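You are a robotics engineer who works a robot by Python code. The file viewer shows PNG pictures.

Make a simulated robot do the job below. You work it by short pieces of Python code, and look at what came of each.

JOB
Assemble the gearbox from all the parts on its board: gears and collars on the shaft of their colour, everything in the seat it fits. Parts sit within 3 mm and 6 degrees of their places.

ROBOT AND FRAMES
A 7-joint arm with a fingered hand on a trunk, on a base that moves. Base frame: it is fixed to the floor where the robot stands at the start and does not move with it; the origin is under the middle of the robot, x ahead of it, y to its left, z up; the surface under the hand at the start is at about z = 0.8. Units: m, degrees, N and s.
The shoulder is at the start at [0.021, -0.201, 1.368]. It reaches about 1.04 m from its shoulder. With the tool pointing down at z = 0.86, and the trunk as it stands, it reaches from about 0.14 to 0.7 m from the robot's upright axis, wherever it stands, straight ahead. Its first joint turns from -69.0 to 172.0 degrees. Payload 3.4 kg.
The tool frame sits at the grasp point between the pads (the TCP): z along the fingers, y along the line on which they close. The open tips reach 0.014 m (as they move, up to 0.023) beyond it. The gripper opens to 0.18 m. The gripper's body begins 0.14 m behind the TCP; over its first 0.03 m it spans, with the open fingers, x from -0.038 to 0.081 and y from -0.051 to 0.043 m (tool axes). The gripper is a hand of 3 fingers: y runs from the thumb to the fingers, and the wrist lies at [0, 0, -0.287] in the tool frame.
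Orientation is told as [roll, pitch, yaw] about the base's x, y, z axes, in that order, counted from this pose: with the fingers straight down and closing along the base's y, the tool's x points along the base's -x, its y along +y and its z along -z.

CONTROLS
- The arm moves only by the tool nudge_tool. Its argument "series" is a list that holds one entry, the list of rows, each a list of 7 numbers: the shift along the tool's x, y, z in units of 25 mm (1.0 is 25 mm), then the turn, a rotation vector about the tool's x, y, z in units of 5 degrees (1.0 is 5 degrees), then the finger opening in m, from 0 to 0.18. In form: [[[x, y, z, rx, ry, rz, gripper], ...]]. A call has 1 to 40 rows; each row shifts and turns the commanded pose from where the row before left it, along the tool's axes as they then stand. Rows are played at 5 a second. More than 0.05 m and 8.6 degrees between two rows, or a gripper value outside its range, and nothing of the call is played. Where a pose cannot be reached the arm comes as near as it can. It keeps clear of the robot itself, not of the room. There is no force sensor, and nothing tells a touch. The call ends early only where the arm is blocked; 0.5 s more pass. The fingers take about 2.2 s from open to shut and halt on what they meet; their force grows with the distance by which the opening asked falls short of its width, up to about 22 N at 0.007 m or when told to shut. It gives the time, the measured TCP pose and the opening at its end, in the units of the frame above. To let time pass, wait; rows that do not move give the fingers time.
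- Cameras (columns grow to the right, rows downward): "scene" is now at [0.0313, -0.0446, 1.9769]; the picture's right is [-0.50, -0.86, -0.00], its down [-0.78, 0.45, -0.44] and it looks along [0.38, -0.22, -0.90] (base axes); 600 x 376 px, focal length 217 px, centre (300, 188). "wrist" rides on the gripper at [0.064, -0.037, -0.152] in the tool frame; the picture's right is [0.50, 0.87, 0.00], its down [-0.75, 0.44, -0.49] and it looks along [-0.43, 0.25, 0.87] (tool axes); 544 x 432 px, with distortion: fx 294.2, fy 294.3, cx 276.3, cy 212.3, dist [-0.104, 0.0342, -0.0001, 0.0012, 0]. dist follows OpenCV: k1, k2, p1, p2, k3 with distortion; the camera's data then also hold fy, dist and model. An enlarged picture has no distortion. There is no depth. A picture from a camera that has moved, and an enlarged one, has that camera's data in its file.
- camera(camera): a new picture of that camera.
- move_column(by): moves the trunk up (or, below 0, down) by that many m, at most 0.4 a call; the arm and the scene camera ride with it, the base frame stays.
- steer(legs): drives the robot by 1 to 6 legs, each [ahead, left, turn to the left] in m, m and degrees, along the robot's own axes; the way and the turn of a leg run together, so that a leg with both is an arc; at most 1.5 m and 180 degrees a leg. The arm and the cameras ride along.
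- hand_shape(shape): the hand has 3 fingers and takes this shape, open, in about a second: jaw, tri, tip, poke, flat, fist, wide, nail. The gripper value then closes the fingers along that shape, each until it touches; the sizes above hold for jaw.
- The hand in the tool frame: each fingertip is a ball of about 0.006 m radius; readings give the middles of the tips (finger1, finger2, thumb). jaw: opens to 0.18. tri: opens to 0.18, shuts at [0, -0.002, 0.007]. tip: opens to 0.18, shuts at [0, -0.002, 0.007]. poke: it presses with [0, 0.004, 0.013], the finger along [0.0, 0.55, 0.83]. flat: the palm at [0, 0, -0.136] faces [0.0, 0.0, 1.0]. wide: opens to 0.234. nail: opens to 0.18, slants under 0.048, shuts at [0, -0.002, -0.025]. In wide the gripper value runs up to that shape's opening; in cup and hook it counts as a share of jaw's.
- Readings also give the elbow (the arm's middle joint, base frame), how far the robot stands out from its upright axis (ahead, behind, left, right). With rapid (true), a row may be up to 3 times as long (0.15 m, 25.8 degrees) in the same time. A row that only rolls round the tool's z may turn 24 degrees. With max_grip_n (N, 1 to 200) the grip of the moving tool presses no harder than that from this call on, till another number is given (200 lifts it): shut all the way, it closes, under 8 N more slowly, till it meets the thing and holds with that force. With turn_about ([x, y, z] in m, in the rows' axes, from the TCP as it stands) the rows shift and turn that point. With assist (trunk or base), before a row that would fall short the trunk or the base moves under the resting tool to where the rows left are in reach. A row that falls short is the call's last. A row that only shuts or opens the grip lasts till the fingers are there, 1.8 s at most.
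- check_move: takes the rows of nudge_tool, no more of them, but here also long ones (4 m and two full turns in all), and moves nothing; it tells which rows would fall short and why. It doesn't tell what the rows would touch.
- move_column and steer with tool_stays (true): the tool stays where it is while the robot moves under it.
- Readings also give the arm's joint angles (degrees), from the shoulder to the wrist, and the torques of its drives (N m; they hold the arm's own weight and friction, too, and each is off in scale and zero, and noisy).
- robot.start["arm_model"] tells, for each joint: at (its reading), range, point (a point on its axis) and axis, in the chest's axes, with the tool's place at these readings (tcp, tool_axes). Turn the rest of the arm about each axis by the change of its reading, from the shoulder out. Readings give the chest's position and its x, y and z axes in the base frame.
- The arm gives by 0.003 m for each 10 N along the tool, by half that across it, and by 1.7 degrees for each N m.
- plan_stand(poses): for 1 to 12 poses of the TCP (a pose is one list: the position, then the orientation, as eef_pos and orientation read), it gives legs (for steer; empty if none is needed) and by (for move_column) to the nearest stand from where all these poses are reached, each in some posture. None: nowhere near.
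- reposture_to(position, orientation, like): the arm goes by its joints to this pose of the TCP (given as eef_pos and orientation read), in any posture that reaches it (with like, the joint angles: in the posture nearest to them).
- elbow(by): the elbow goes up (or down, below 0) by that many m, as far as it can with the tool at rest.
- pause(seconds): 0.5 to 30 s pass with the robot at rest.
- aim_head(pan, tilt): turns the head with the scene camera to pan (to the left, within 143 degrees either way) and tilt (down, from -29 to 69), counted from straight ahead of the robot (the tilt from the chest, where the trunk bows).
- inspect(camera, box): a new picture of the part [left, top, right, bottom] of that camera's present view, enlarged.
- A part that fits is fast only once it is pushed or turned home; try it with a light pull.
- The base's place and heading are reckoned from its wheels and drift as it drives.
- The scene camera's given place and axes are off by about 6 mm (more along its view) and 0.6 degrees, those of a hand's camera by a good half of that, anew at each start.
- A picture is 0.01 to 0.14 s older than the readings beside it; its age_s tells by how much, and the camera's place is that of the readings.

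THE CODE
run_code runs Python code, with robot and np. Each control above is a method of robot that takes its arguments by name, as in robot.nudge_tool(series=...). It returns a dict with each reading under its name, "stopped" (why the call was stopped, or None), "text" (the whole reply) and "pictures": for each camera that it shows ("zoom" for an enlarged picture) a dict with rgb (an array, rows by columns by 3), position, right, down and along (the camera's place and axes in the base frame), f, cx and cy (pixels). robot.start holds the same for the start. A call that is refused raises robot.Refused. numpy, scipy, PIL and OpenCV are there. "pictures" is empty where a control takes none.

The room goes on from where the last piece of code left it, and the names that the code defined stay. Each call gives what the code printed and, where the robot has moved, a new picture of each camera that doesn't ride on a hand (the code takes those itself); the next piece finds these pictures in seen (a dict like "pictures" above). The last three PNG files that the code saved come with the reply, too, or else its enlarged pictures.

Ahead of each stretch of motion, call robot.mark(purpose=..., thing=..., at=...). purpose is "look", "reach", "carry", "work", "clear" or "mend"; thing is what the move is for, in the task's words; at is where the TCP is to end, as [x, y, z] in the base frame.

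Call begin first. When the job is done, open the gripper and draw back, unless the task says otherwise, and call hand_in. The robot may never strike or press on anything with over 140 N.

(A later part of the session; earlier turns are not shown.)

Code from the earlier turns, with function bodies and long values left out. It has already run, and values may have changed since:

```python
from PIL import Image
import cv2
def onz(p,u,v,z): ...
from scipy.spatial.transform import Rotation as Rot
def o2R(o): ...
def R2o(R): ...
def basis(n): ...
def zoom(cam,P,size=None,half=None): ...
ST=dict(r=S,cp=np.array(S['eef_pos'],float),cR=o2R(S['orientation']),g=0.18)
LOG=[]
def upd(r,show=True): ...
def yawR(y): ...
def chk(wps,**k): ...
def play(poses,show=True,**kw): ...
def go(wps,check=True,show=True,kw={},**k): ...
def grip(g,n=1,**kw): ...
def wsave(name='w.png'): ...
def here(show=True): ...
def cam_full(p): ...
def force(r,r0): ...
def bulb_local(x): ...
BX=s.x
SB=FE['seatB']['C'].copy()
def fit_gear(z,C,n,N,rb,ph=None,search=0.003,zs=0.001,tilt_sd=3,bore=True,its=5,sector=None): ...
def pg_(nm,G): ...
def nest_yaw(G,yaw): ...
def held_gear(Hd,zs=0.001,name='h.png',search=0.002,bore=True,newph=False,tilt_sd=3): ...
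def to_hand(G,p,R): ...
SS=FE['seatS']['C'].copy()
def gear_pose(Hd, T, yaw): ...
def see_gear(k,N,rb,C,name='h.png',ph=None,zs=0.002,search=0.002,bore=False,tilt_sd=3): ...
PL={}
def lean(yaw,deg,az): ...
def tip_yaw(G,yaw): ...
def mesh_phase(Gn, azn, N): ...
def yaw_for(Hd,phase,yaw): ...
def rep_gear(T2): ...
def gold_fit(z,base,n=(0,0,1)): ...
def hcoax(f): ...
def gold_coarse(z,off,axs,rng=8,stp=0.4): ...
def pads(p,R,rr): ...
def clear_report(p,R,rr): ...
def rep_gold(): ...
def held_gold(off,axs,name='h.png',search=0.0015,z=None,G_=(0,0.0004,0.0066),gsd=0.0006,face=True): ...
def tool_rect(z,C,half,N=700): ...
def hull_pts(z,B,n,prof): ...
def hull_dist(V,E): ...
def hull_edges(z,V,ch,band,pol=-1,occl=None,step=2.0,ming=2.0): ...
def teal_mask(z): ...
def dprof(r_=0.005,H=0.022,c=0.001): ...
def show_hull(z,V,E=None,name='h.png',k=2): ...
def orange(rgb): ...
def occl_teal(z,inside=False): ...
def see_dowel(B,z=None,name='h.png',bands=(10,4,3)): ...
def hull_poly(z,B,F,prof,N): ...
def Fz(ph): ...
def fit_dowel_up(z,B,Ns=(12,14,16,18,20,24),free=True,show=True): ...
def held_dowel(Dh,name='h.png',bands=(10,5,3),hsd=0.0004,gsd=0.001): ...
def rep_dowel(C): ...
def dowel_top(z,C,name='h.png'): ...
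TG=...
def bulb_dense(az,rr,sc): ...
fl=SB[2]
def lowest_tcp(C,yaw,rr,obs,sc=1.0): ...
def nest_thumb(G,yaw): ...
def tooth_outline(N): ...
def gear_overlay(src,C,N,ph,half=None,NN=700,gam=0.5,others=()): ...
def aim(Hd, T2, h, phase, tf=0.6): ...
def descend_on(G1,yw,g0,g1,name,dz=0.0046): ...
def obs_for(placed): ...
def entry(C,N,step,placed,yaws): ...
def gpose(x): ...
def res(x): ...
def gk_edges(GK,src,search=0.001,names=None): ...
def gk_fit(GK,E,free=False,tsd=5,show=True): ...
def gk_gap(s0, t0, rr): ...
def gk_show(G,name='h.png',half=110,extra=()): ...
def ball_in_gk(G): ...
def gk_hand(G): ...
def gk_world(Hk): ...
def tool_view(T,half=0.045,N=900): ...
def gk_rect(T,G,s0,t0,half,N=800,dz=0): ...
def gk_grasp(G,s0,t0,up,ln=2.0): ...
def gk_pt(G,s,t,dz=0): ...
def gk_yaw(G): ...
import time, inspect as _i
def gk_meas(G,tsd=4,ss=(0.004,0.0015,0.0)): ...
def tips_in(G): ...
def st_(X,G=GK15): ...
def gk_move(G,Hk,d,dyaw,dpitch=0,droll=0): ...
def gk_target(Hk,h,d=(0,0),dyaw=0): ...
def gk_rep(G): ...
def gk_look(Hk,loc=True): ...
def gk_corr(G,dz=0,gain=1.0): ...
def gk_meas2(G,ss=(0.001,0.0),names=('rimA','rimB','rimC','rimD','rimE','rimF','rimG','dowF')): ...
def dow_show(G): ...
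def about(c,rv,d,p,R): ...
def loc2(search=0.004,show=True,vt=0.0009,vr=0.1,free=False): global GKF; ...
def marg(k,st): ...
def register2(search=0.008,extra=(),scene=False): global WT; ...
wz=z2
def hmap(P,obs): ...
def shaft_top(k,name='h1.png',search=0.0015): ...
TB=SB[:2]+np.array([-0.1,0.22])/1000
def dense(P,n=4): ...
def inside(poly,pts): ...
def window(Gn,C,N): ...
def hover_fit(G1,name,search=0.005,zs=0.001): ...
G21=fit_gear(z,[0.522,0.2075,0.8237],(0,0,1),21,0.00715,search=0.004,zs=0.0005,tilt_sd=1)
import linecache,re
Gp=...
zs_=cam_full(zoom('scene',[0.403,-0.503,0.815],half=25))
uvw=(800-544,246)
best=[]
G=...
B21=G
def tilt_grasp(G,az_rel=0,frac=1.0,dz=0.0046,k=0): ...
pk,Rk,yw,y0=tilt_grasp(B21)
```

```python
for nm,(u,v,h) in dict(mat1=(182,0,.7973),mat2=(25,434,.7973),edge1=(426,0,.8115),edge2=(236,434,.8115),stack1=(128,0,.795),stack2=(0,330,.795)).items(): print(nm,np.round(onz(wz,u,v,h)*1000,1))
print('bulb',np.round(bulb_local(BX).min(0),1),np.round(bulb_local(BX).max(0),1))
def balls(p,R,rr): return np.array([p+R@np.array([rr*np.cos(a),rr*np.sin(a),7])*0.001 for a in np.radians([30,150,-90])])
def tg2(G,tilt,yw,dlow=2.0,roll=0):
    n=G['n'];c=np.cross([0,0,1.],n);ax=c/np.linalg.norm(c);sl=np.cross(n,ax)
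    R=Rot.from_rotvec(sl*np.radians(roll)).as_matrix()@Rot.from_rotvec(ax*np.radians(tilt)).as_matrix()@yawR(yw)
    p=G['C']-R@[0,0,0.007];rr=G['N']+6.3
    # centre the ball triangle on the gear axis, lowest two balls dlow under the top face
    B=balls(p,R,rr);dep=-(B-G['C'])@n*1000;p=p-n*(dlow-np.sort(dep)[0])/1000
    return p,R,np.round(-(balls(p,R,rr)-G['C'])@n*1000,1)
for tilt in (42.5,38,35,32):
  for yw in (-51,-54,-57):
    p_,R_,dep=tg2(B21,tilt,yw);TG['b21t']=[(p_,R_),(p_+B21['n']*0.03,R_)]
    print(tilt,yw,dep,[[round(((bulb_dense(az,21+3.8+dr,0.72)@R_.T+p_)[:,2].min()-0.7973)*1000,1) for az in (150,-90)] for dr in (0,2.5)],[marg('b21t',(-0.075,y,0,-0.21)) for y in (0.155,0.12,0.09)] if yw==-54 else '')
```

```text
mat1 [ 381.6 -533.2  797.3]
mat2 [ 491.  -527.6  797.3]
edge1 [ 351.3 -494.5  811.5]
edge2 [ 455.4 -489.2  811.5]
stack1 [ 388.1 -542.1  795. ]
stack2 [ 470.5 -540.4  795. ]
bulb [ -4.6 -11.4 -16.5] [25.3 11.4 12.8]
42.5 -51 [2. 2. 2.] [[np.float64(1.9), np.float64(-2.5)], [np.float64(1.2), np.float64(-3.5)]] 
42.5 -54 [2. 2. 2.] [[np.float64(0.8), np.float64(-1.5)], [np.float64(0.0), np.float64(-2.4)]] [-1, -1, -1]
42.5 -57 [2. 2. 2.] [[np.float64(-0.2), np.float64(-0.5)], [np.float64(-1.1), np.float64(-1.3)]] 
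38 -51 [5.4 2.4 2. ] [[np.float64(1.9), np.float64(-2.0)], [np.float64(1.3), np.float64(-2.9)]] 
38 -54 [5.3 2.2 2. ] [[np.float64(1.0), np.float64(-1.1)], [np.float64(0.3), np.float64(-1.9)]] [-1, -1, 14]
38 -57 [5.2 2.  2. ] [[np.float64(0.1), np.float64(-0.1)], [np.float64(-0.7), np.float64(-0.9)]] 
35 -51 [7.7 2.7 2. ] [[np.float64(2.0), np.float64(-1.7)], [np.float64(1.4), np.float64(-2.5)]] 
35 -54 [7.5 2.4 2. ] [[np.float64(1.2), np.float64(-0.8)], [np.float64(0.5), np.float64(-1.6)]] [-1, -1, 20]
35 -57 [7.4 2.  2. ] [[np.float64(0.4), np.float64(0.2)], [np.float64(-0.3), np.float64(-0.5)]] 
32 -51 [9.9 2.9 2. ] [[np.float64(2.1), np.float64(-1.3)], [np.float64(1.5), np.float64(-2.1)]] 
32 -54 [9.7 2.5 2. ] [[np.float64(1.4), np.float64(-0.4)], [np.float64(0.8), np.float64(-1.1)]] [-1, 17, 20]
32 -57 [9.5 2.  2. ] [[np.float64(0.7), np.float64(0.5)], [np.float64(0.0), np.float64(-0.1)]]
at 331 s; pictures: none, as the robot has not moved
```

```python
p0=ST['cp'].copy()
r=go([(p0+[0,0,0.075],None,0.05)],v=0.025,v0=0.008,v1=0.012,show=False)
p,R=loc2(search=0.003)
Gb=see_gear('b24',24,0.0122,PL['b24']['C'],name='h2.png',search=0.001,zs=0.0005,tilt_sd=0.5)
pk,Rk,dep=tg2(B21,37,-56)
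robot.mark(purpose='reach',thing='black 21T gear',at=[round(float(v),4) for v in pk])
r=robot.steer(legs=[[0,-0.085,0]]);upd(r,False);print(r['stopped'],r['robot x, y, heading'],r['eef_pos'])
here();register2(search=0.007);p,R=loc2(search=0.003);wsave('w.png')
```

```text
loc {'At': 0.8, 'Ab': 0.5, 'Ct': 0.2, 'Cb': 0.2, 'Dt': 0.2, 'Db': 0.2, 'Et': 0.7, 'Eb': 0.3, 'Ft': 0.1, 'Fb': 0.1, 'seatD': 0.4} dv [-0.1 -2.   0.5] [-0.01  0.04 -0.02] 
 tcp [381.68 -70.11 954.26] [  0.27   0.2  -55.62] 
b24 [ 384.66 -112.72  868.05] tilt [ 0.1  -0.01] phase 14.13 inl 0.45 {0: 0.003, 1: -0.02}
   top - (axis, floor) [ 2.000e-02 -5.000e-02  3.042e+01]
None [-0.0737, 0.0708, 0.7] [0.3809, -0.1544, 0.9541]
tcp [ 383.05 -156.85  954.74] [  0.15   0.14 -56.13]
wrist rimA [ 1.4 -0.9]; wrist rimC [ 1.3 -0.8]; wrist rimD [ 1.1 -0.9]; wrist rimE [ 1.  -0.7]; wrist rimF [ 1.1 -0.6]; wrist rimG [ 1.2 -0.7]; 
shift [-1.2  0.8] -0.05 res 0.4
loc {'At': 1.0, 'Ab': 0.5, 'Ct': 0.2, 'Cb': 0.2, 'Dt': 0.4, 'Db': 0.3, 'Et': 0.1, 'Eb': 0.1, 'Ft': 0.1, 'Fb': 0.1, 'Gt': 0.2, 'Gb': 0.1, 'seatD': 0.2} dv [-0.1 -0.1  0.5] [0.01 0.05 0.01] 
 tcp [ 381.94 -156.09  954.2 ] [  0.19   0.17 -56.17]
at 334 s; pictures: scene, h2.png, w.png
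```

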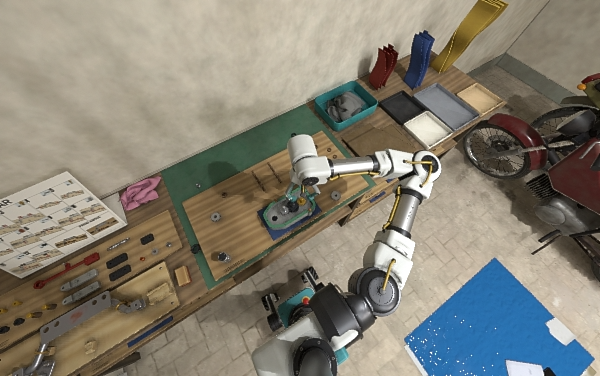

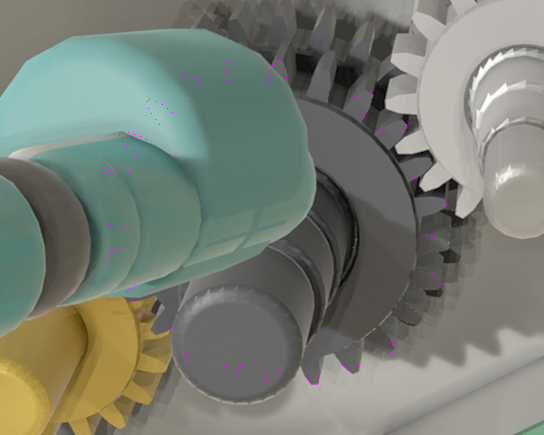

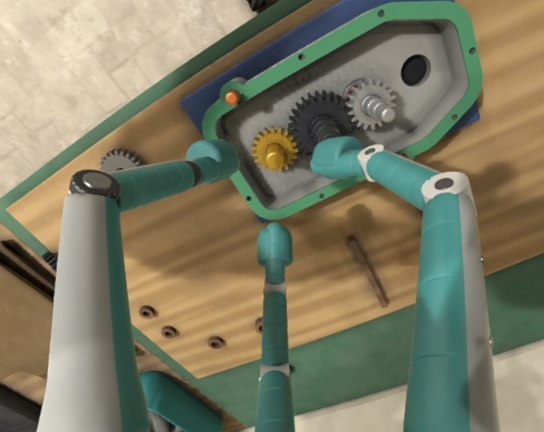

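```python
n=B21['n'];pre=pk+n*0.018+[0,-0.004,0.018]
wps=[(pre+[0,0.01,0.06],Rot.from_rotvec(Rot.from_matrix(Rk@ST['cR'].T).as_rotvec()*0.85).as_matrix()@ST['cR'],0.056),(pre,Rk,0.056)]
print(chk(wps+[(pk+n*0.012,Rk),(pk,Rk)]))
r=go(wps,v=0.04,v1=0.007,blend=0.04)
p,R=here();z=cam_full(zoom('wrist',B21['C'],size=0.032));G=B21
for s_ in (0.005,0.001): G=fit_gear(z,G['C'],G['n'],21,0.0112,search=s_,zs=0.002,tilt_sd=2);pg_('b21',G)
B21b=G;Image.fromarray(G['im']).save('h.png');wsave('w.png');REF=LOG[-1]
```

```text
every row is in reach
t 337.3 pos [0.4063, -0.5151, 0.8568] ori [21.4, 30.7, -50.2] w 0.0555 stopped None
  cmd-meas mm [ 0.7 -2.8 -1.8] tips [[0.0294, 0.017, 0.0076], [-0.0291, 0.0172, 0.0066], [0.0005, -0.0344, 0.0069]] q [85.4, 77.4, -78.7, 60.4, 122.5, -100.6, -47.7] elbow [0.0983, -0.4965, 1.1381] tq [14.55, 4.61, 8.67, 0.95, -0.01, -0.12, -0.1]
tcp [ 406.46 -517.03  856.87] [ 21.32  30.86 -50.19]
b21 [ 406.29 -497.76  820.82] tilt [  2.04 -38.54] phase 4.36 inl 0.86 {0: -0.001, 1: -0.021, 2: 0.021}
b21 [ 406.31 -497.74  820.77] tilt [  2.06 -38.52] phase 4.37 inl 0.86 {0: -0.0, 1: -0.018, 2: 0.019}
at 337 s; pictures: scene, h.png, w.png
```

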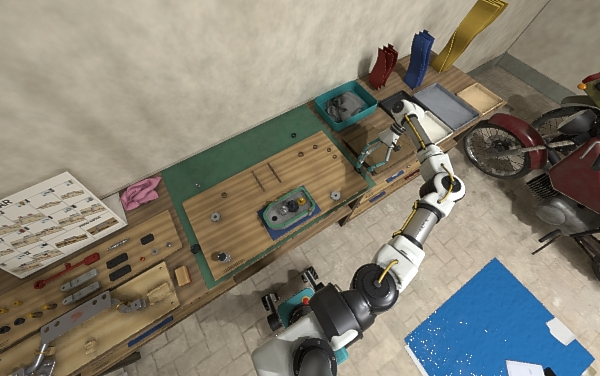

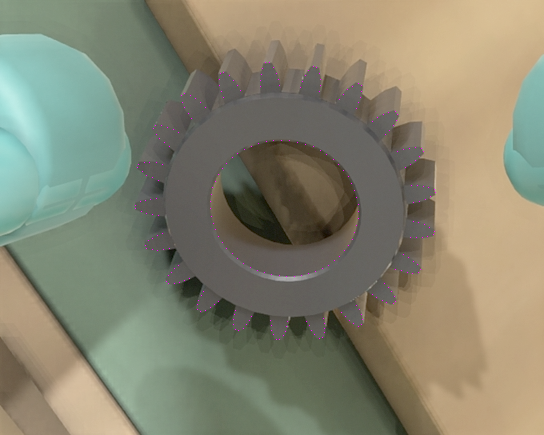

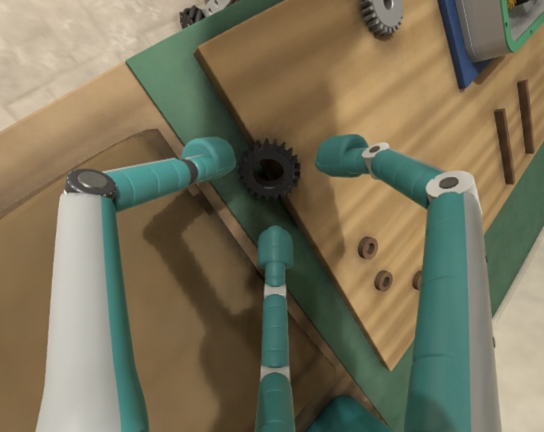

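```python
pk,Rk,dep=tg2(B21b,37,-56);n=B21b['n'];print(dep)
r=go([(pk+n*0.015,Rk,0.054),(pk+n*0.004,Rk,0.052)],v=0.012,v0=0.006,v1=0.004,blend=0.005);print(force(LOG[-1],REF))
def look21(G):
    p,R=here();z=cam_full(zoom('wrist',G['C'],size=0.032))
    G=fit_gear(z,G['C'],G['n'],21,0.0112,ph=G['ph'],search=0.003,zs=0.002,tilt_sd=2);pg_('b21',G);Image.fromarray(G['im']).save('h.png')
    for tp in LOG[-1]['fingertips']:
        d=p+R@np.array(tp)-G['C'];print('ball depth',round(-d@G['n']*1000,1),'radial',round(np.linalg.norm(d-G['n']*(d@G['n']))*1000,1),end='; ')
    print();return G
B21c=look21(B21b);REF=LOG[-1]
```

```text
[5.8 2.1 2. ]
t 338.6 pos [0.4085, -0.4997, 0.8271] ori [21.3, 31.0, -50.0] w 0.05 stopped None
  cmd-meas mm [-1.9 -2.7 -0.2] tips [[0.0288, 0.0152, 0.0072], [-0.0278, 0.0156, 0.0082], [0.0001, -0.0321, 0.0081]] q [81.6, 77.6, -79.1, 63.1, 123.8, -96.3, -47.8] elbow [0.0958, -0.4959, 1.131] tq [14.42, 6.6, 8.51, 0.41, 0.17, 0.04, 0.04]
[-0.4  0.4 -1. ]
tcp [ 406.73 -501.47  825.8 ] [ 21.25  31.02 -50.08]
b21 [ 406.37 -497.33  820.36] tilt [  2.03 -38.43] phase 4.37 inl 0.85 {0: -0.01, 1: -0.02, 2: 0.019}
ball depth 3.3 radial 32.3; ball depth -0.1 radial 32.1; ball depth -0.2 radial 32.0;
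at 339 s; pictures: scene, h.png
```

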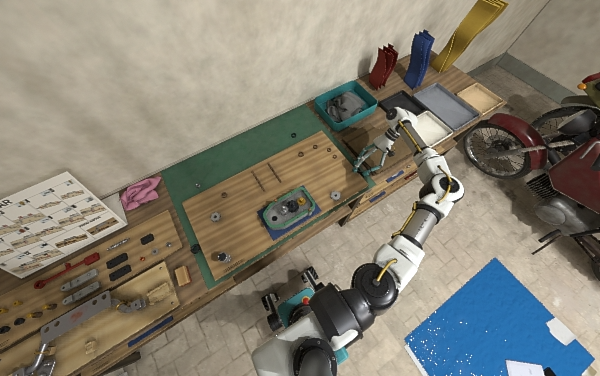

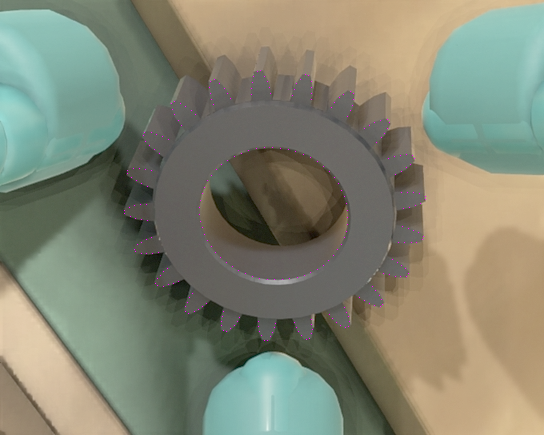

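```python
n=B21c['n']
r=play([(ST['cp']-n*0.0015,ST['cR'],0.050),(ST['cp']-n*0.003,ST['cR'],0.048)],show=False);print(force(LOG[-1],REF),r['fingertips'])
cmd=(ST['cp'].copy(),ST['cR'].copy())
B21d=look21(B21c)
```

```text
[0.2 0.1 0.1] [[0.0256, 0.0156, 0.0069], [-0.0254, 0.0152, 0.0071], [0.0003, -0.0313, 0.0079]]
tcp [ 407.15 -499.85  824.52] [ 21.26  31.03 -50.08]
b21 [ 407.82 -499.84  818.23] tilt [  2.3  -38.84] phase 3.6 inl 0.35 {0: 0.003, 1: -0.011, 2: 0.065}
ball depth 5.3 radial 33.4; ball depth 0.9 radial 27.5; ball depth 1.8 radial 30.2;
at 339 s; pictures: scene, h.png
```

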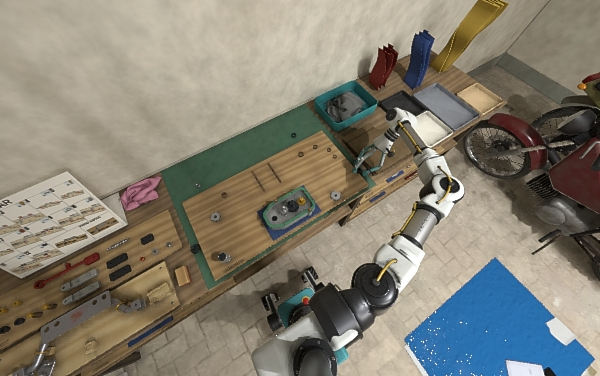

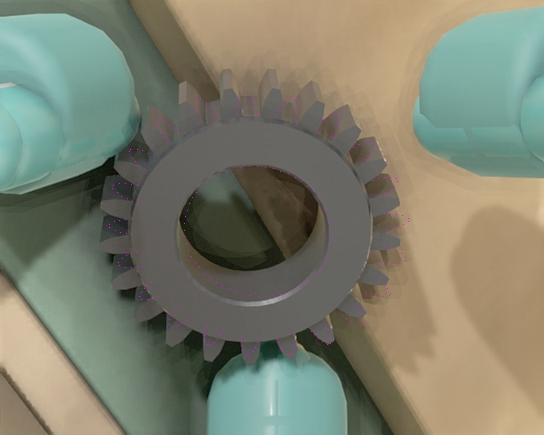

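```python
p,R=here();z=cam_full(zoom('wrist',B21d['C'],size=0.032));best=[]
for tl in (30,34,38,42):
    n=np.array([0.036,-np.sin(np.radians(tl)),np.cos(np.radians(tl))]);n/=np.linalg.norm(n)
    for h in (0.815,0.818):
        C=np.array([0.4078,-0.5005,h]);G=fit_gear(z,C,n,21,0.0112,search=0.004,zs=0.003,tilt_sd=5,its=6);best.append((G['inl'],G));pg_((tl,h),G)
G=max(best,key=lambda b:b[0])[1]
for k in range(2): G=fit_gear(z,G['C'],G['n'],21,0.0112,search=0.001,zs=0.003,tilt_sd=5,its=6)
B21e=look21(G);print(np.degrees(np.arccos(B21e['n'][2])))
```

```text
tcp [ 407.07 -499.84  824.53] [ 21.27  31.03 -50.09]
(30, 0.815) [ 407.07 -501.18  819.12] tilt [  1.46 -30.58] phase 6.46 inl 0.81 {0: -0.008, 1: -0.02, 2: 0.019}
(30, 0.818) [ 407.05 -501.2   819.16] tilt [  1.47 -30.57] phase 6.47 inl 0.81 {0: -0.006, 1: -0.019, 2: 0.018}
(34, 0.815) [ 407.53 -500.75  818.13] tilt [  0.7  -30.76] phase 13.5 inl 0.45 {0: 0.002, 1: -0.049, 2: 0.006}
(34, 0.818) [ 407.05 -501.2   819.17] tilt [  1.5  -30.62] phase 6.49 inl 0.8 {0: -0.008, 1: -0.016, 2: 0.02}
(38, 0.815) [ 408.91 -499.68  814.48] tilt [ -1.83 -33.57] phase 16.09 inl 0.41 {0: -0.007, 1: 0.014, 2: -0.038}
(38, 0.818) [ 407.05 -501.21  819.18] tilt [  1.48 -30.63] phase 6.49 inl 0.81 {0: -0.006, 1: -0.004, 2: 0.017}
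(42, 0.815) [ 407.33 -498.84  815.71] tilt [  1.41 -38.86] phase 5.87 inl 0.37 {0: 0.001, 1: -0.001, 2: 0.021}
(42, 0.818) [ 405.72 -501.    819.2 ] tilt [  2.82 -37.6 ] phase 6.23 inl 0.35 {0: -0.002, 1: -0.027, 2: -0.001}
tcp [ 407.07 -499.84  824.53] [ 21.27  31.03 -50.09]
b21 [ 407.03 -501.2   819.21] tilt [  1.55 -30.62] phase 6.5 inl 0.84 {0: -0.008, 1: -0.02, 2: 0.018}
ball depth 0.7 radial 34.4; ball depth 4.4 radial 27.8; ball depth 5.4 radial 29.1; 
32.347228434191216
at 339 s; pictures: h.png
```

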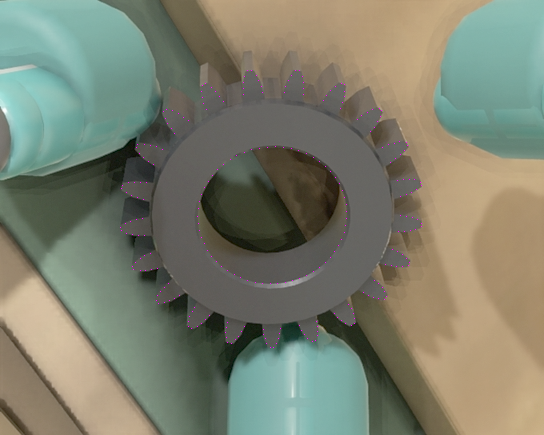

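```python
n=B21e['n'];T_=[p+R@np.array(t) for t in LOG[-1]['fingertips']];c=(T_[1]+T_[2])/2
a=-R[:,2];cr=np.cross(a,n);Q=Rot.from_rotvec(cr/np.linalg.norm(cr)*np.arcsin(np.linalg.norm(cr))).as_matrix()
p1=c+Q@(p-c)+n*0.001;R1=Q@R
dc=(B21e['C']-p1);dc-=n*(dc@n);p1=p1+dc*0.35
print(np.round((p1-p)*1000,1),np.round(R2o(R1),1),[round(-(p1+R1@np.array(t)-B21e['C'])@n*1000,1) for t in LOG[-1]['fingertips']])
Qh=Rot.from_rotvec(Rot.from_matrix(Q).as_rotvec()/2).as_matrix()
r=play([((p+p1)/2,Qh@R,0.048),(p1,R1,0.048)],show=False);print(force(LOG[-1],REF))
cmd=(ST['cp'].copy(),ST['cR'].copy())
B21f=look21(B21e);print(np.degrees(np.arccos(B21f['n'][2])))
```

```text
[-0.  -0.7 -0.7] [ 18.1  27.3 -51.6] [np.float64(3.3), np.float64(3.5), np.float64(4.3)]
[-0.1  0.9 -0.8]
tcp [ 406.22 -500.62  823.59] [ 18.03  27.29 -51.57]
b21 [ 406.14 -502.19  818.33] tilt [  1.52 -29.85] phase 7.21 inl 0.81 {0: -0.011, 1: -0.02, 2: 0.017}
ball depth 2.8 radial 34.2; ball depth 3.7 radial 28.0; ball depth 4.4 radial 29.3; 
31.44897275536949
at 341 s; pictures: scene, h.png
```

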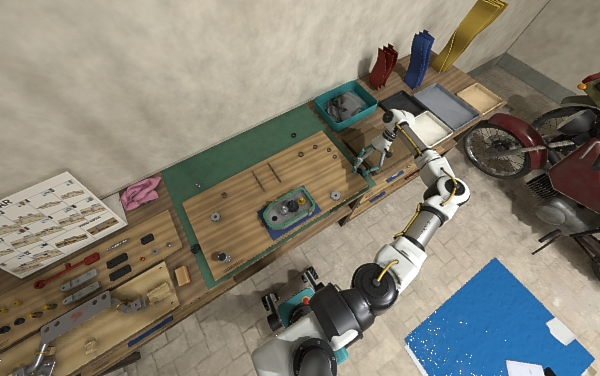

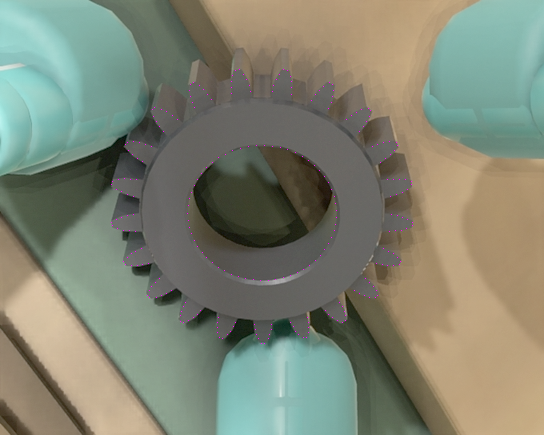

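```python
r=grip(0.0,max_grip_n=11);print(force(LOG[-1],REF))
cmd=(ST['cp'].copy(),ST['cR'].copy())
p,R=here();z=cam_full(zoom('wrist',B21f['C'],size=0.032));best=[]
for tl in (31,35,39):
    n=np.array([0.03,-np.sin(np.radians(tl)),np.cos(np.radians(tl))]);n/=np.linalg.norm(n)
    G=fit_gear(z,p+R@[0,0,0.004],n,21,0.0112,search=0.004,zs=0.003,tilt_sd=5,its=6);best.append((G['inl'],G))
B21g=look21(max(best,key=lambda b:b[0])[1]);Hd=to_hand(B21g,p,R);Hd=held_gear(Hd)
```

```text
t 342.1 pos [0.409, -0.498, 0.8239] ori [18.2, 27.2, -51.5] w 0.0411 stopped None
  cmd-meas mm [-2.8 -2.6 -0.3] tips [[0.0192, 0.0106, 0.0071], [-0.0245, 0.0127, 0.0072], [0.0, -0.0266, 0.0079]] q [82.0, 79.9, -79.3, 70.4, 120.0, -92.8, -43.7] elbow [0.0784, -0.4968, 1.134] tq [14.49, 7.18, 9.29, 0.55, 0.11, -0.07, -0.1]
[ 0.3  0.6 -1.4]
tcp [ 406.06 -500.32  823.7 ] [ 18.04  27.28 -51.56]
tcp [ 406.06 -500.32  823.7 ] [ 18.04  27.28 -51.56]
b21 [ 406.91 -501.91  817.68] tilt [  0.95 -35.26] phase 1.33 inl 0.3 {0: -0.003, 1: 0.061, 2: -0.025}
ball depth 5.5 radial 26.2; ball depth 2.4 radial 24.9; ball depth 2.4 radial 25.4; 
gear in hand [-4.94 -1.38  5.41] axis [-2.22 -3.  ] | world  [ 407.49 -501.53  816.49] tilt [  0.35 -33.51] phase 1.28 inl 0.38 {0: 0.003, 1: -0.044, 2: -0.006}
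at 342 s; pictures: scene, h.png
```

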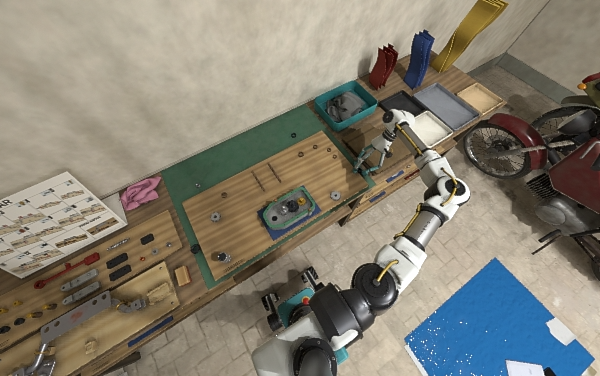

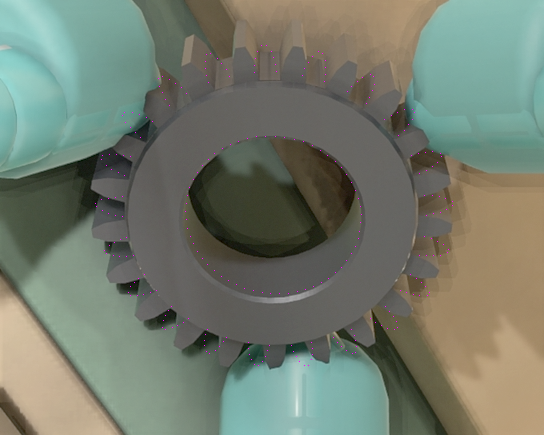

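```python
def multi_fit(z,C0,n0,N,rb,tilts=((0,0),),dzs=(0,),search=0.003,zs=0.003,show=False):
    a,b,n0=basis(n0);best=[];v=(np.array(C0)-z['position']);v/=np.linalg.norm(v)
    for ta,tb in tilts:
        for dz in dzs:
            n=n0+np.tan(np.radians(ta))*a+np.tan(np.radians(tb))*b;n/=np.linalg.norm(n)
            G=fit_gear(z,C0+v*dz/1000,n,N,rb,search=search,zs=zs,tilt_sd=5,its=5);best.append((G['inl'],G))
            if show: pg_((ta,tb,dz),G)
    G=max(best,key=lambda b:b[0])[1]
    for k in range(2): G=fit_gear(z,G['C'],G['n'],N,rb,search=0.001,zs=zs,tilt_sd=5,its=6)
    return G
z=cam_full(zoom('wrist',p+R@[-0.003,-0.001,0.004],size=0.028))
G=multi_fit(z,p+R@[-0.0035,-0.001,0.004],-R[:,2],21,0.0112,tilts=[(a,b) for a in(-5,0,5) for b in(-8,-3,3,8)],dzs=(-2,1))
B21g=look21(G);Hd=to_hand(B21g,p,R);Hd=held_gear(Hd)
```

```text
tcp [ 406.06 -500.32  823.7 ] [ 18.04  27.28 -51.56]
b21 [ 406.87 -502.47  818.6 ] tilt [  2.25 -29.41] phase 8.12 inl 0.74 {0: -0.01, 1: -0.015, 2: 0.02}
ball depth 3.4 radial 26.6; ball depth 4.0 radial 24.9; ball depth 5.3 radial 25.1; 
gear in hand [-4.26 -1.78  3.07] axis [0.71 1.23] | world  [ 406.84 -502.5   818.67] tilt [  2.25 -29.5 ] phase 8.13 inl 0.75 {0: 0.022, 1: -0.017, 2: 0.019}
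at 342 s; pictures: h.png
```

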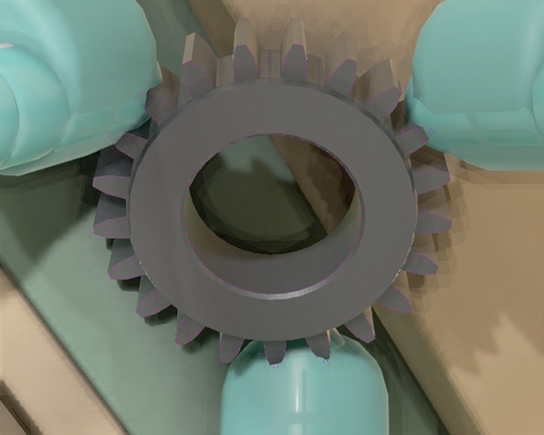

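```python
def entry2(Hd,C,step,placed,yaws,sc=0.8,dr=(0,3.5),tips=None):
    o=obs_for(placed);out={}
    for yw in yaws:
        p_,R_=gear_pose(Hd,[C[0],C[1],0],yw);lo=[]
        for d in dr:
            for tp,az in zip(tips or LOG[-1]['fingertips'],(30,150,-90)):
                P=(bulb_dense(az,d,sc)+[tp[0],tp[1],0])@R_.T+p_;lo.append((hmap(P,o)-P[:,2]).max())
        F=R_@Hd['F'];out[yw]=(round(float(step-(max(lo)-fl)*1000),1),round(float(np.degrees(np.arctan2(F[1,0],F[0,0]))%(360/Hd['N'])),1))
    return out
E_=entry2(Hd,SB,42.6,['b24','s18'],range(-44,5,3));print(E_)
for y,(e,ph) in E_.items():
    if e>3:
        m=mesh_phase(dict(N=21,ph=np.radians(ph)),92.5,21);print(y,e,'silver yaw',round(nest_yaw(dict(N=21,ph=np.radians(m)),-57),1))
entry(SS,21,42.6,['b24','s18','b21'],[-69,-65,-61,-57,-53,-49,-45])
```

```text
{-44: (-28.0, 3.4), -41: (-26.8, 6.4), -38: (-25.3, 9.4), -35: (-7.8, 12.4), -32: (10.4, 15.4), -29: (10.5, 1.3), -26: (10.9, 4.3), -23: (11.2, 7.3), -20: (12.0, 10.3), -17: (12.9, 13.3), -14: (6.9, 16.3), -11: (0.2, 2.1), -8: (-2.0, 5.1), -5: (-3.1, 8.1), -2: (-3.7, 11.1), 1: (-4.0, 14.1), 4: (-4.1, 17.1)}
-32 10.4 silver yaw -57.5
-29 10.5 silver yaw -60.6
-26 10.9 silver yaw -63.6
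-23 11.2 silver yaw -49.4
-20 12.0 silver yaw -52.4
-17 12.9 silver yaw -55.4
-14 6.9 silver yaw -58.4
    0.72 0 [(-69, np.float64(2.9)), (-65, np.float64(5.5)), (-61, np.float64(16.4)), (-57, np.float64(27.4)), (-53, np.float64(16.1)), (-49, np.float64(5.3)), (-45, np.float64(2.8))]
    1 0 [(-69, np.float64(0.5)), (-65, np.float64(4.0)), (-61, np.float64(14.5)), (-57, np.float64(25.1)), (-53, np.float64(14.1)), (-49, np.float64(3.7)), (-45, np.float64(0.2))]
    0.86 3.5 [(-69, np.float64(2.5)), (-65, np.float64(13.9)), (-61, np.float64(17.6)), (-57, np.float64(27.9)), (-53, np.float64(17.1)), (-49, np.float64(13.9)), (-45, np.float64(2.2))]
at 342 s; pictures: none, as the robot has not moved
```

```python
pT,RT=gear_pose(Hd,[TB[0],TB[1],0.918],-18.0)
robot.mark(purpose='carry',thing='black 21T gear',at=[round(float(v),4) for v in pT-[0,0,0.048]])
p0,R0=ST['cp'].copy(),ST['cR'].copy()
def slerp(Ra,Rb,t): return Ra@Rot.from_rotvec(Rot.from_matrix(Ra.T@Rb).as_rotvec()*t).as_matrix()
r=go([(p0+[0,-0.004,0.025],None),(p0+[-0.004,0.07,0.115],slerp(R0,RT,0.4)),(pT+[0.002,-0.025,0.012],RT),(pT,RT)],v=0.04,v0=0.006,v1=0.006,blend=0.04)
p,R=loc2(search=0.004)
Hd=held_gear(Hd,search=0.003);rep_gear(TB);wsave('w.png')
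```

```text
t 346.0 pos [0.3799, -0.1082, 0.9332] ori [1.2, 1.0, -17.9] w 0.0405 stopped None
  cmd-meas mm [ 1.1 -1.9 -0. ] tips [[0.0192, 0.0106, 0.0071], [-0.0232, 0.0148, 0.0069], [0.0, -0.0266, 0.0079]] q [98.1, 58.0, -78.0, 135.2, 100.8, -97.7, 6.5] elbow [0.2148, -0.4366, 1.1655] tq [17.62, -0.58, 8.88, -1.08, -0.59, 0.13, -0.1]
loc {'Bt': 0.6, 'Bb': 0.4, 'Ct': 0.3, 'Cb': 0.2, 'Dt': 0.4, 'Db': 0.2, 'Et': 0.1, 'Eb': 0.1, 'Gt': 0.2, 'Gb': 0.1} dv [0.1 0.5 0.5] [-0.03  0.13 -0.07] 
 tcp [ 380.81 -111.94  932.96] [-30.86  -2.07  38.51] 
gear in hand [-4.3  -1.37  3.22] axis [0.62 1.22] | world  [ 384.45 -114.48  929.64] tilt [ 0.32 -0.04] phase 12.43 inl 0.75 {0: -0.003, 1: -0.018, 2: -0.018}
bottom [-0.15 -1.44 80.  ]
at 346 s; pictures: scene, h.png, w.png
```

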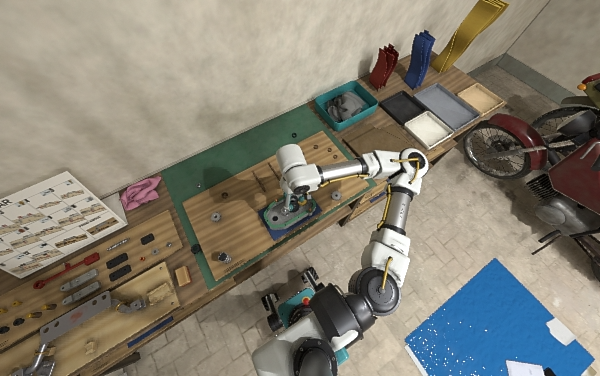

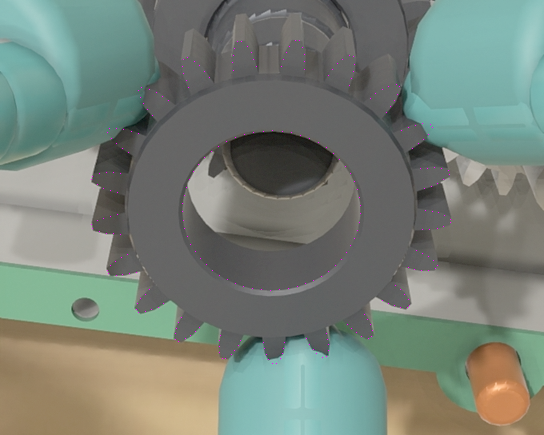

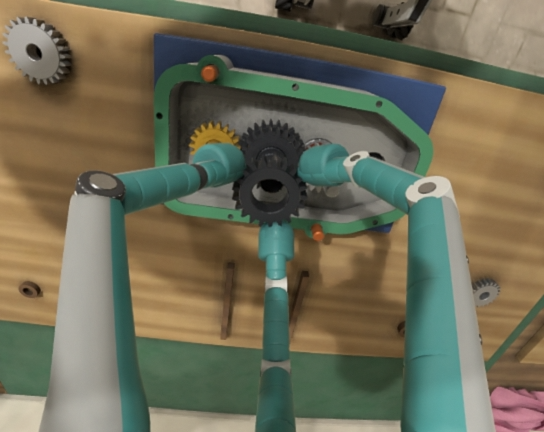

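```python
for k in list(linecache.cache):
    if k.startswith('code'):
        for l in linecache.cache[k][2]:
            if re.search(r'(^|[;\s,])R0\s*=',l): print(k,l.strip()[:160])
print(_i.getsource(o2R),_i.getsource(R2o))
# list the globals that the helpers rely on, so that I do not reuse them
import types
used=set()
def names(c):
    used.update(c.co_names)
    for k in c.co_consts:
        if isinstance(k,types.CodeType): names(k)
for k,v in list(globals().items()):
    if isinstance(v,types.FunctionType) and v.__code__.co_filename.startswith('code'): names(v.__code__)
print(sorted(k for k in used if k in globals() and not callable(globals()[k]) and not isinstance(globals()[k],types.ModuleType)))
```

```text
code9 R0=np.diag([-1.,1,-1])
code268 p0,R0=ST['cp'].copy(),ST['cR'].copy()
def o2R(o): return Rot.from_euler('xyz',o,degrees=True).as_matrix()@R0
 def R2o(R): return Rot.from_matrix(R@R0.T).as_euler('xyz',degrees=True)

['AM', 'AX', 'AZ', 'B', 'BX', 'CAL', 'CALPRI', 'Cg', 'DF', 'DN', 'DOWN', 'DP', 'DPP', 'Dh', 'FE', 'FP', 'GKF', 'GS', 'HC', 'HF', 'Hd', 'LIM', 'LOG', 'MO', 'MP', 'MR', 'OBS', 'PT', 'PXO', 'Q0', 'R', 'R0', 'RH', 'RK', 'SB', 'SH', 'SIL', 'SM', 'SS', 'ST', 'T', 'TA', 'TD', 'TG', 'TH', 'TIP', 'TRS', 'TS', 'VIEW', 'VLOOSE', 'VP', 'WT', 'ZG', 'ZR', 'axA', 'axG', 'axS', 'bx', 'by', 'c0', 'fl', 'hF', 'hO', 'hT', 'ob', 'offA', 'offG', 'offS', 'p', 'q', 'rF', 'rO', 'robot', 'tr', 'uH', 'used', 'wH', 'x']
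at 346 s; pictures: none, as the robot has not moved
```

```python
R0=np.diag([-1.,1,-1])
p,R=loc2(search=0.003);Hd=held_gear(Hd);rep_gear(TB)
assert abs(R2o(R)[2]+18)<1.5
PHB=12.3
a1=aim(Hd,TB,74,PHB);a2=aim(Hd,TB+[0,0.0002],57.3,PHB)
r=go([a1,a2],v=0.01,v0=0.005,v1=0.004,blend=0.002,show=False);REF=LOG[-1]
p,R=loc2(search=0.002);Hd=held_gear(Hd,bore=False);rep_gear(TB);o=shaft_top('B')
```

```text
loc {'Bt': 0.5, 'Bb': 0.4, 'Ct': 0.3, 'Cb': 0.2, 'Dt': 0.3, 'Db': 0.2, 'Et': 0.1, 'Eb': 0.1, 'Gt': 0.2, 'Gb': 0.2} dv [0.1 0.5 0.5] [-0.02  0.13 -0.07] 
 tcp [ 380.82 -111.93  932.97] [  1.16   0.94 -17.88] 
gear in hand [-4.28 -1.37  3.17] axis [0.58 1.23] | world  [ 384.44 -114.47  929.71] tilt [ 0.37 -0.04] phase 12.44 inl 0.73 {0: 0.001, 1: -0.013, 2: -0.014}
bottom [-0.17 -1.43 80.07]
loc {'Bt': 0.5, 'Bb': 0.4, 'Ct': 0.3, 'Cb': 0.2, 'Dt': 0.4, 'Db': 0.1, 'Et': 0.2, 'Eb': 0.2, 'Gt': 0.1, 'Gb': 0.1} dv [-2.   0.2  1.2] [-0.06  0.05  0.02] 
 tcp [ 381.6  -110.12  909.07] [  1.09   0.56 -17.88] 
gear in hand [-4.25 -1.39  3.15] axis [0.59 1.07] | world  [ 385.21 -112.67  905.86] tilt [-0.03 -0.02] phase 12.48 inl 0.7 {0: -0.001, 1: -0.016}
bottom [ 0.68  0.36 56.22]
shaft top off [-0.09  0.4 ] rms 0.055 1.0
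at 347 s; pictures: scene, h.png, h1.png
```

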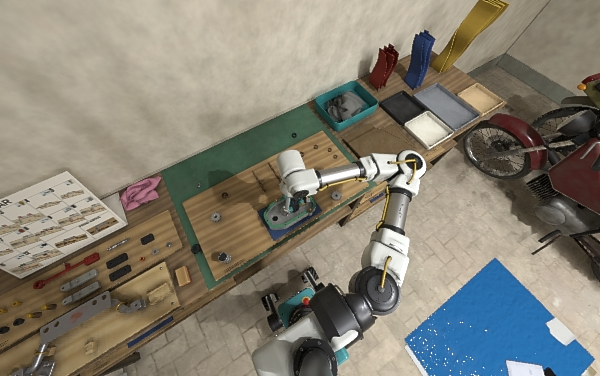

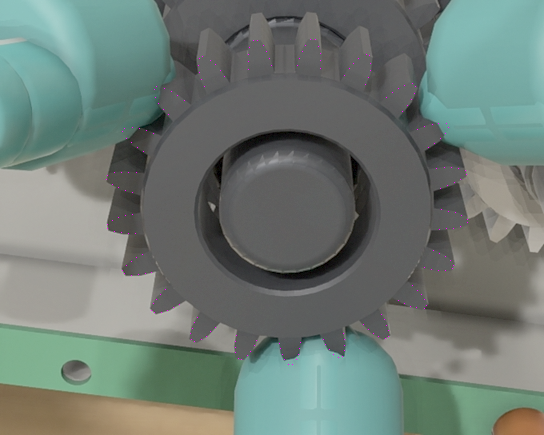

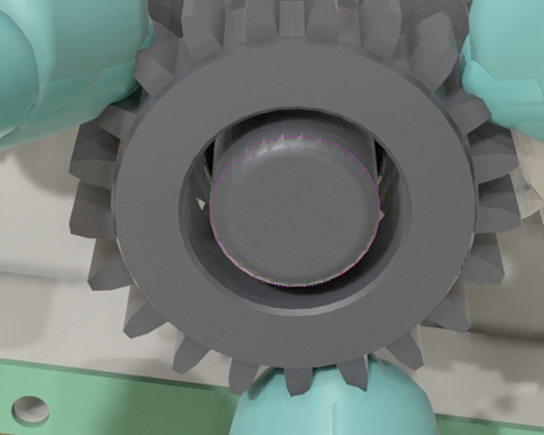

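```python
TB=SB[:2]+np.array([-0.08,0.32])/1000
def step_to(T2,hs,ph,k,v=0.005,bore=False):
    global Hd,cmd,p,R
    A=[aim(Hd,T2,h,ph) for h in hs]
    r=go(A,v=v,v0=0.002,v1=0.0025,blend=0.0005,show=False);print('force',force(LOG[-1],REF),'w',r['width'])
    cmd=(ST['cp'].copy(),ST['cR'].copy())
    p,R=loc2(search=0.002,show=False);Hd=held_gear(Hd,bore=bore);d=rep_gear(T2);return d
d=step_to(TB,[55,44.8],PHB,'B');o=shaft_top('B')
```

```text
force [-0.  -0.2 -0.7] w 0.041
gear in hand [-4.12 -1.34  2.99] axis [0.07 0.88] | world  [ 384.8  -112.39  894.87] tilt [ 0.36 -0.37] phase 12.79 inl 0.73 {0: -0.0, 1: -0.012}
bottom [ 0.17  0.62 45.24]
shaft top off [-0.21  0.39] rms 0.056 1.0
at 348 s; pictures: scene, h.png, h1.png
```

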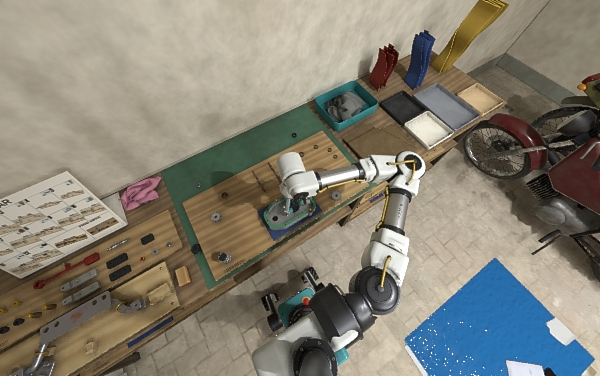

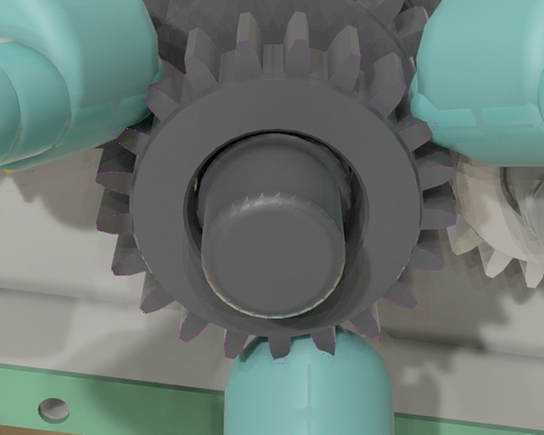

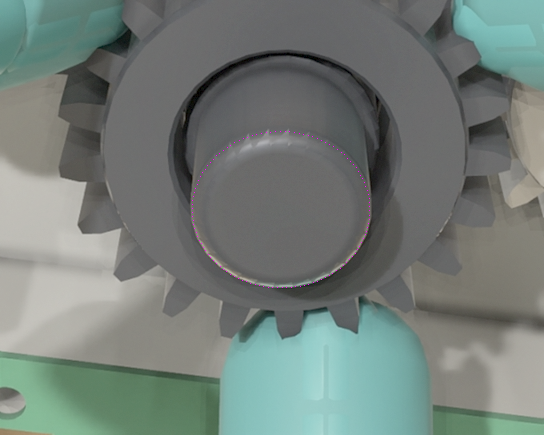

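```python
d=step_to(TB+[0,-0.0001],[44,39.3],PHB,'B',v=0.0025)
```

```text
force [ 0.1  0.2 -1. ] w 0.041
gear in hand [-4.12 -1.32  3.02] axis [0.07 0.92] | world  [ 384.75 -113.05  890.19] tilt [ 0.03 -0.16] phase 12.17 inl 0.73 {0: 0.0, 1: -0.019}
bottom [1.900e-01 2.000e-02 4.055e+01]
at 349 s; pictures: scene, h.png
```

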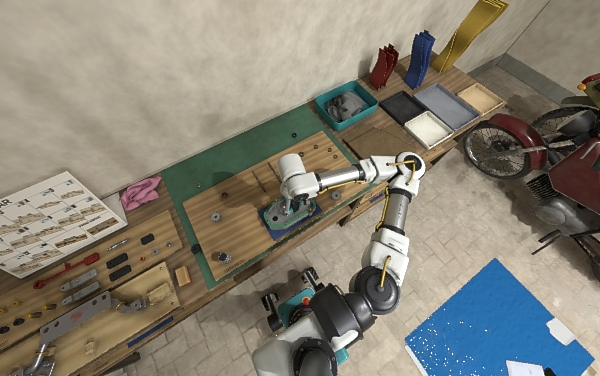

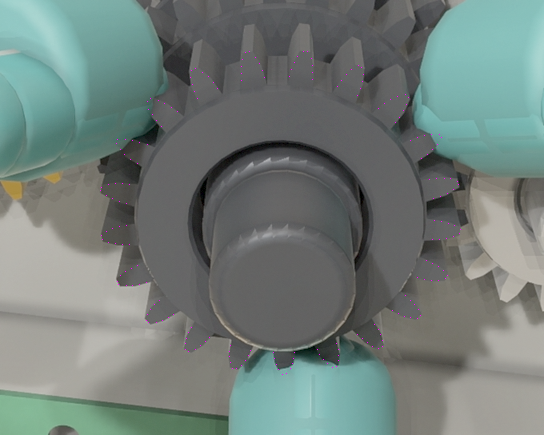

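```python
tips_o=[[0.031*np.cos(a),0.031*np.sin(a),0.007] for a in np.radians([30,150,-90])]
print(entry2(Hd,SB,42.6,['b24','s18'],[-20,-18,-16],dr=(0,),tips=tips_o))
e=min(v[0] for v in entry2(Hd,SB,42.6,['b24','s18'],[-19,-18,-17],dr=(0,),tips=tips_o).values())
h=max(33.5,42.6-e+1.5);print(h)
assert h<39
d=step_to(TB,[38.5,h],PHB,'B',v=0.003)
ST['cp'],ST['cR']=cmd
if d[2]<h+1.6:
    robot.mark(purpose='clear',thing='black 21T gear',at=[0.381,-0.11,0.94])
    r=grip(0.050,show=False)
    p,R=loc2(search=0.002,show=False)
    Gp=see_gear('b21',21,0.0112,np.array([TB[0],TB[1],SB[2]+0.0426]),search=0.002,zs=0.003,name='h2.png');PL['b21']=Gp
    ST['cp'],ST['cR']=cmd
```

```text
{-20: (12.9, 10.7), -18: (14.0, 12.7), -16: (15.7, 14.7)}
33.5
force [ 0.7 -0.4 -0.1] w 0.041
gear in hand [-4.28 -1.3   3.08] axis [0.18 0.92] | world  [ 384.43 -112.77  882.34] tilt [-0.09 -0.09] phase 12.11 inl 0.66 {0: -0.009, 1: -0.021}
bottom [-0.11  0.18 32.7 ]
b21 [ 384.29 -112.81  880.38] tilt [0.19 0.01] phase 11.59 inl 0.66 {0: 0.002, 1: -0.016}
   top - (axis, floor) [-0.26  0.12 42.74]
at 351 s; pictures: scene, h.png, h2.png
```

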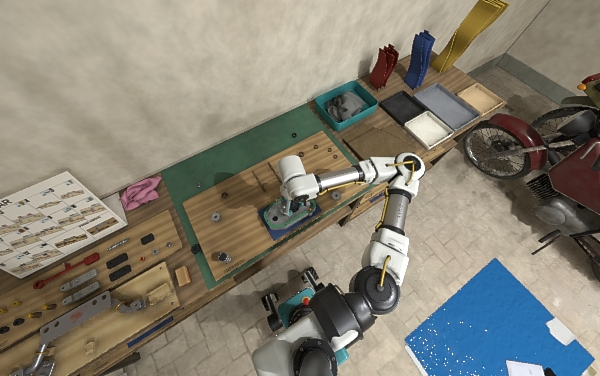

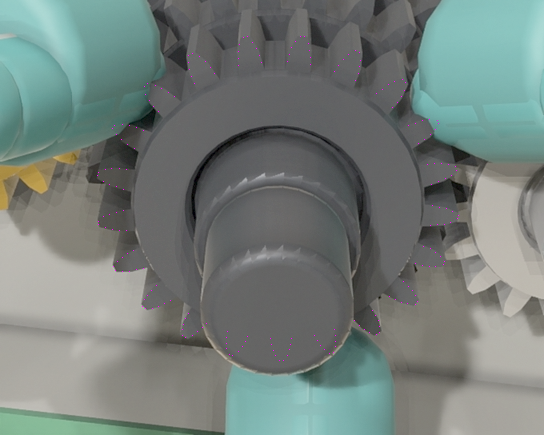

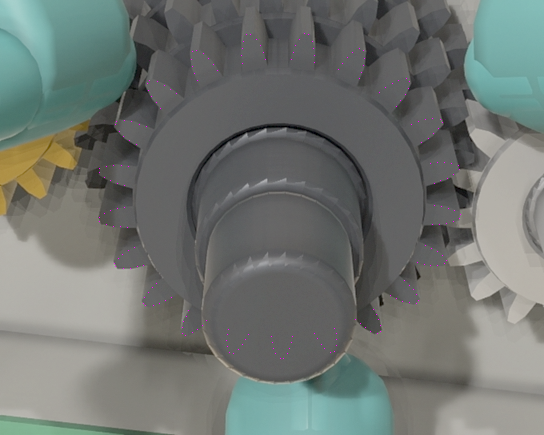

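```python
G1=dict(G21);G1['C']=np.array([0.5229,0.2074,0.8237]);yw=nest_yaw(G1,-46);print(yw)
pk=G1['C']+[0,0,0.0046];p0=ST['cp'].copy()
robot.mark(purpose='reach',thing='silver 21T gear',at=[round(float(v),4) for v in pk])
r=go([(p0+[0,0,0.062],None,0.052),(pk+[-0.02,-0.045,0.09],yawR(yw+3),0.06),(pk+[0,0,0.03],yawR(yw),0.06)],v=0.045,v0=0.008,v1=0.008,blend=0.026)
G1b=hover_fit(G1,'s21')
```

```text
-42.929574313430585
t 354.7 pos [0.522, 0.2093, 0.859] ori [0.0, 0.0, -43.1] w 0.0599 stopped None
  cmd-meas mm [ 0.9 -1.9 -0.7] tips [[0.0312, 0.0175, 0.0072], [-0.0313, 0.0182, 0.007], [0.0, -0.0366, 0.0069]] q [94.3, 4.9, -87.8, 85.9, 87.4, -91.9, 34.4] elbow [0.3639, -0.1254, 1.1386] tq [26.13, -0.14, 10.45, 0.59, -0.39, -0.01, -0.08]
tcp [522.44 206.89 856.68] [-1.000e-02  2.000e-02 -4.323e+01]
s21 [522.06 207.47 822.87] tilt [ 0.18 -0.09] phase 12.75 inl 0.98 {0: 0.015, 1: -0.018, 2: -0.021}
at 355 s; pictures: scene, h.png, w.png
```

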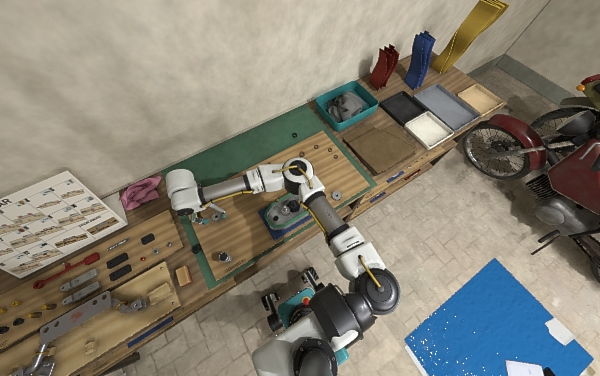

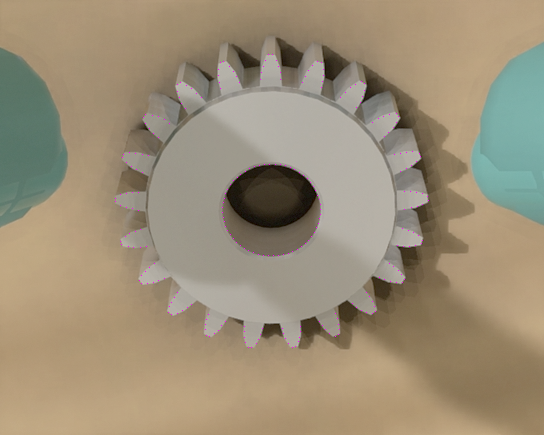

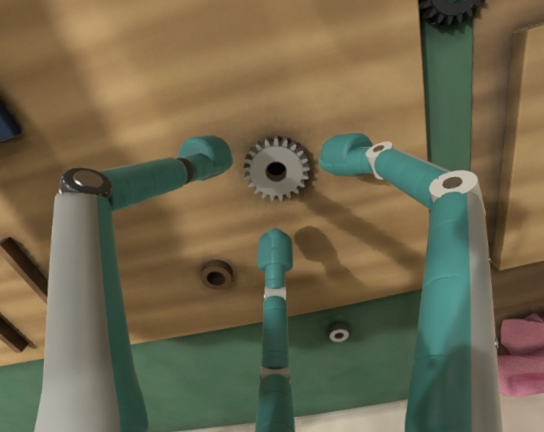

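```python
G2=descend_on(G1b,nest_yaw(G1b,yw),0.057,0.054,'s21',dz=0.0045)
def close_on(G2,want=4.5):
    global Hd,p,R
    off=ST['cR'].T@(G2['C']-ST['cp'])*1000
    assert np.hypot(*off[:2])<2.5 and 2.8<off[2]<7
    dz=-(off[2]-want)/1000 if off[2]>5.2 else 0
    rows=[(ST['cp']+[0,0,dz],ST['cR'],ST['g']-0.002)] if dz else []
    r=play(rows+[(ST['cp']+[0,0,dz],ST['cR'],0.0)],max_grip_n=11)
    p,R=here();Hd=to_hand(G2,p,R);Hd=held_gear(Hd,search=0.003)
close_on(G2)
```

```text
tcp [522.54 208.65 829.16] [-4.00e-02  1.90e-01 -4.25e+01]
s21 [522.12 207.68 823.77] tilt [ 0.05 -0.06] phase 12.96 inl 0.97 {0: 0.016, 1: -0.013, 2: 0.02}
gear in tool [-0.37 -0.99  5.39] yaw want -42.75 force [-0.7 -0.5  1. ]
t 357.2 pos [0.5229, 0.2095, 0.8284] ori [0.0, 0.1, -42.5] w 0.0406 stopped None
  cmd-meas mm [-0.4 -0.9 -0.1] tips [[0.0228, 0.0125, 0.0066], [-0.0239, 0.0127, 0.0065], [0.0005, -0.0247, 0.0058]] q [92.4, 4.7, -90.1, 85.3, 85.8, -89.3, 33.6] elbow [0.3652, -0.1228, 1.1245] tq [25.39, -0.1, 9.68, 0.66, -0.15, 0.2, -0.09]
tcp [522.8  208.16 827.23] [ 3.000e-02  2.600e-01 -4.262e+01]
gear in hand [-0.6   0.66  3.74] axis [0.23 0.56] | world  [523.68 208.25 823.48] tilt [0.39 0.37] phase 12.3 inl 0.8 {0: -0.012, 1: -0.017, 2: 0.0}
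at 357 s; pictures: scene, h.png
```

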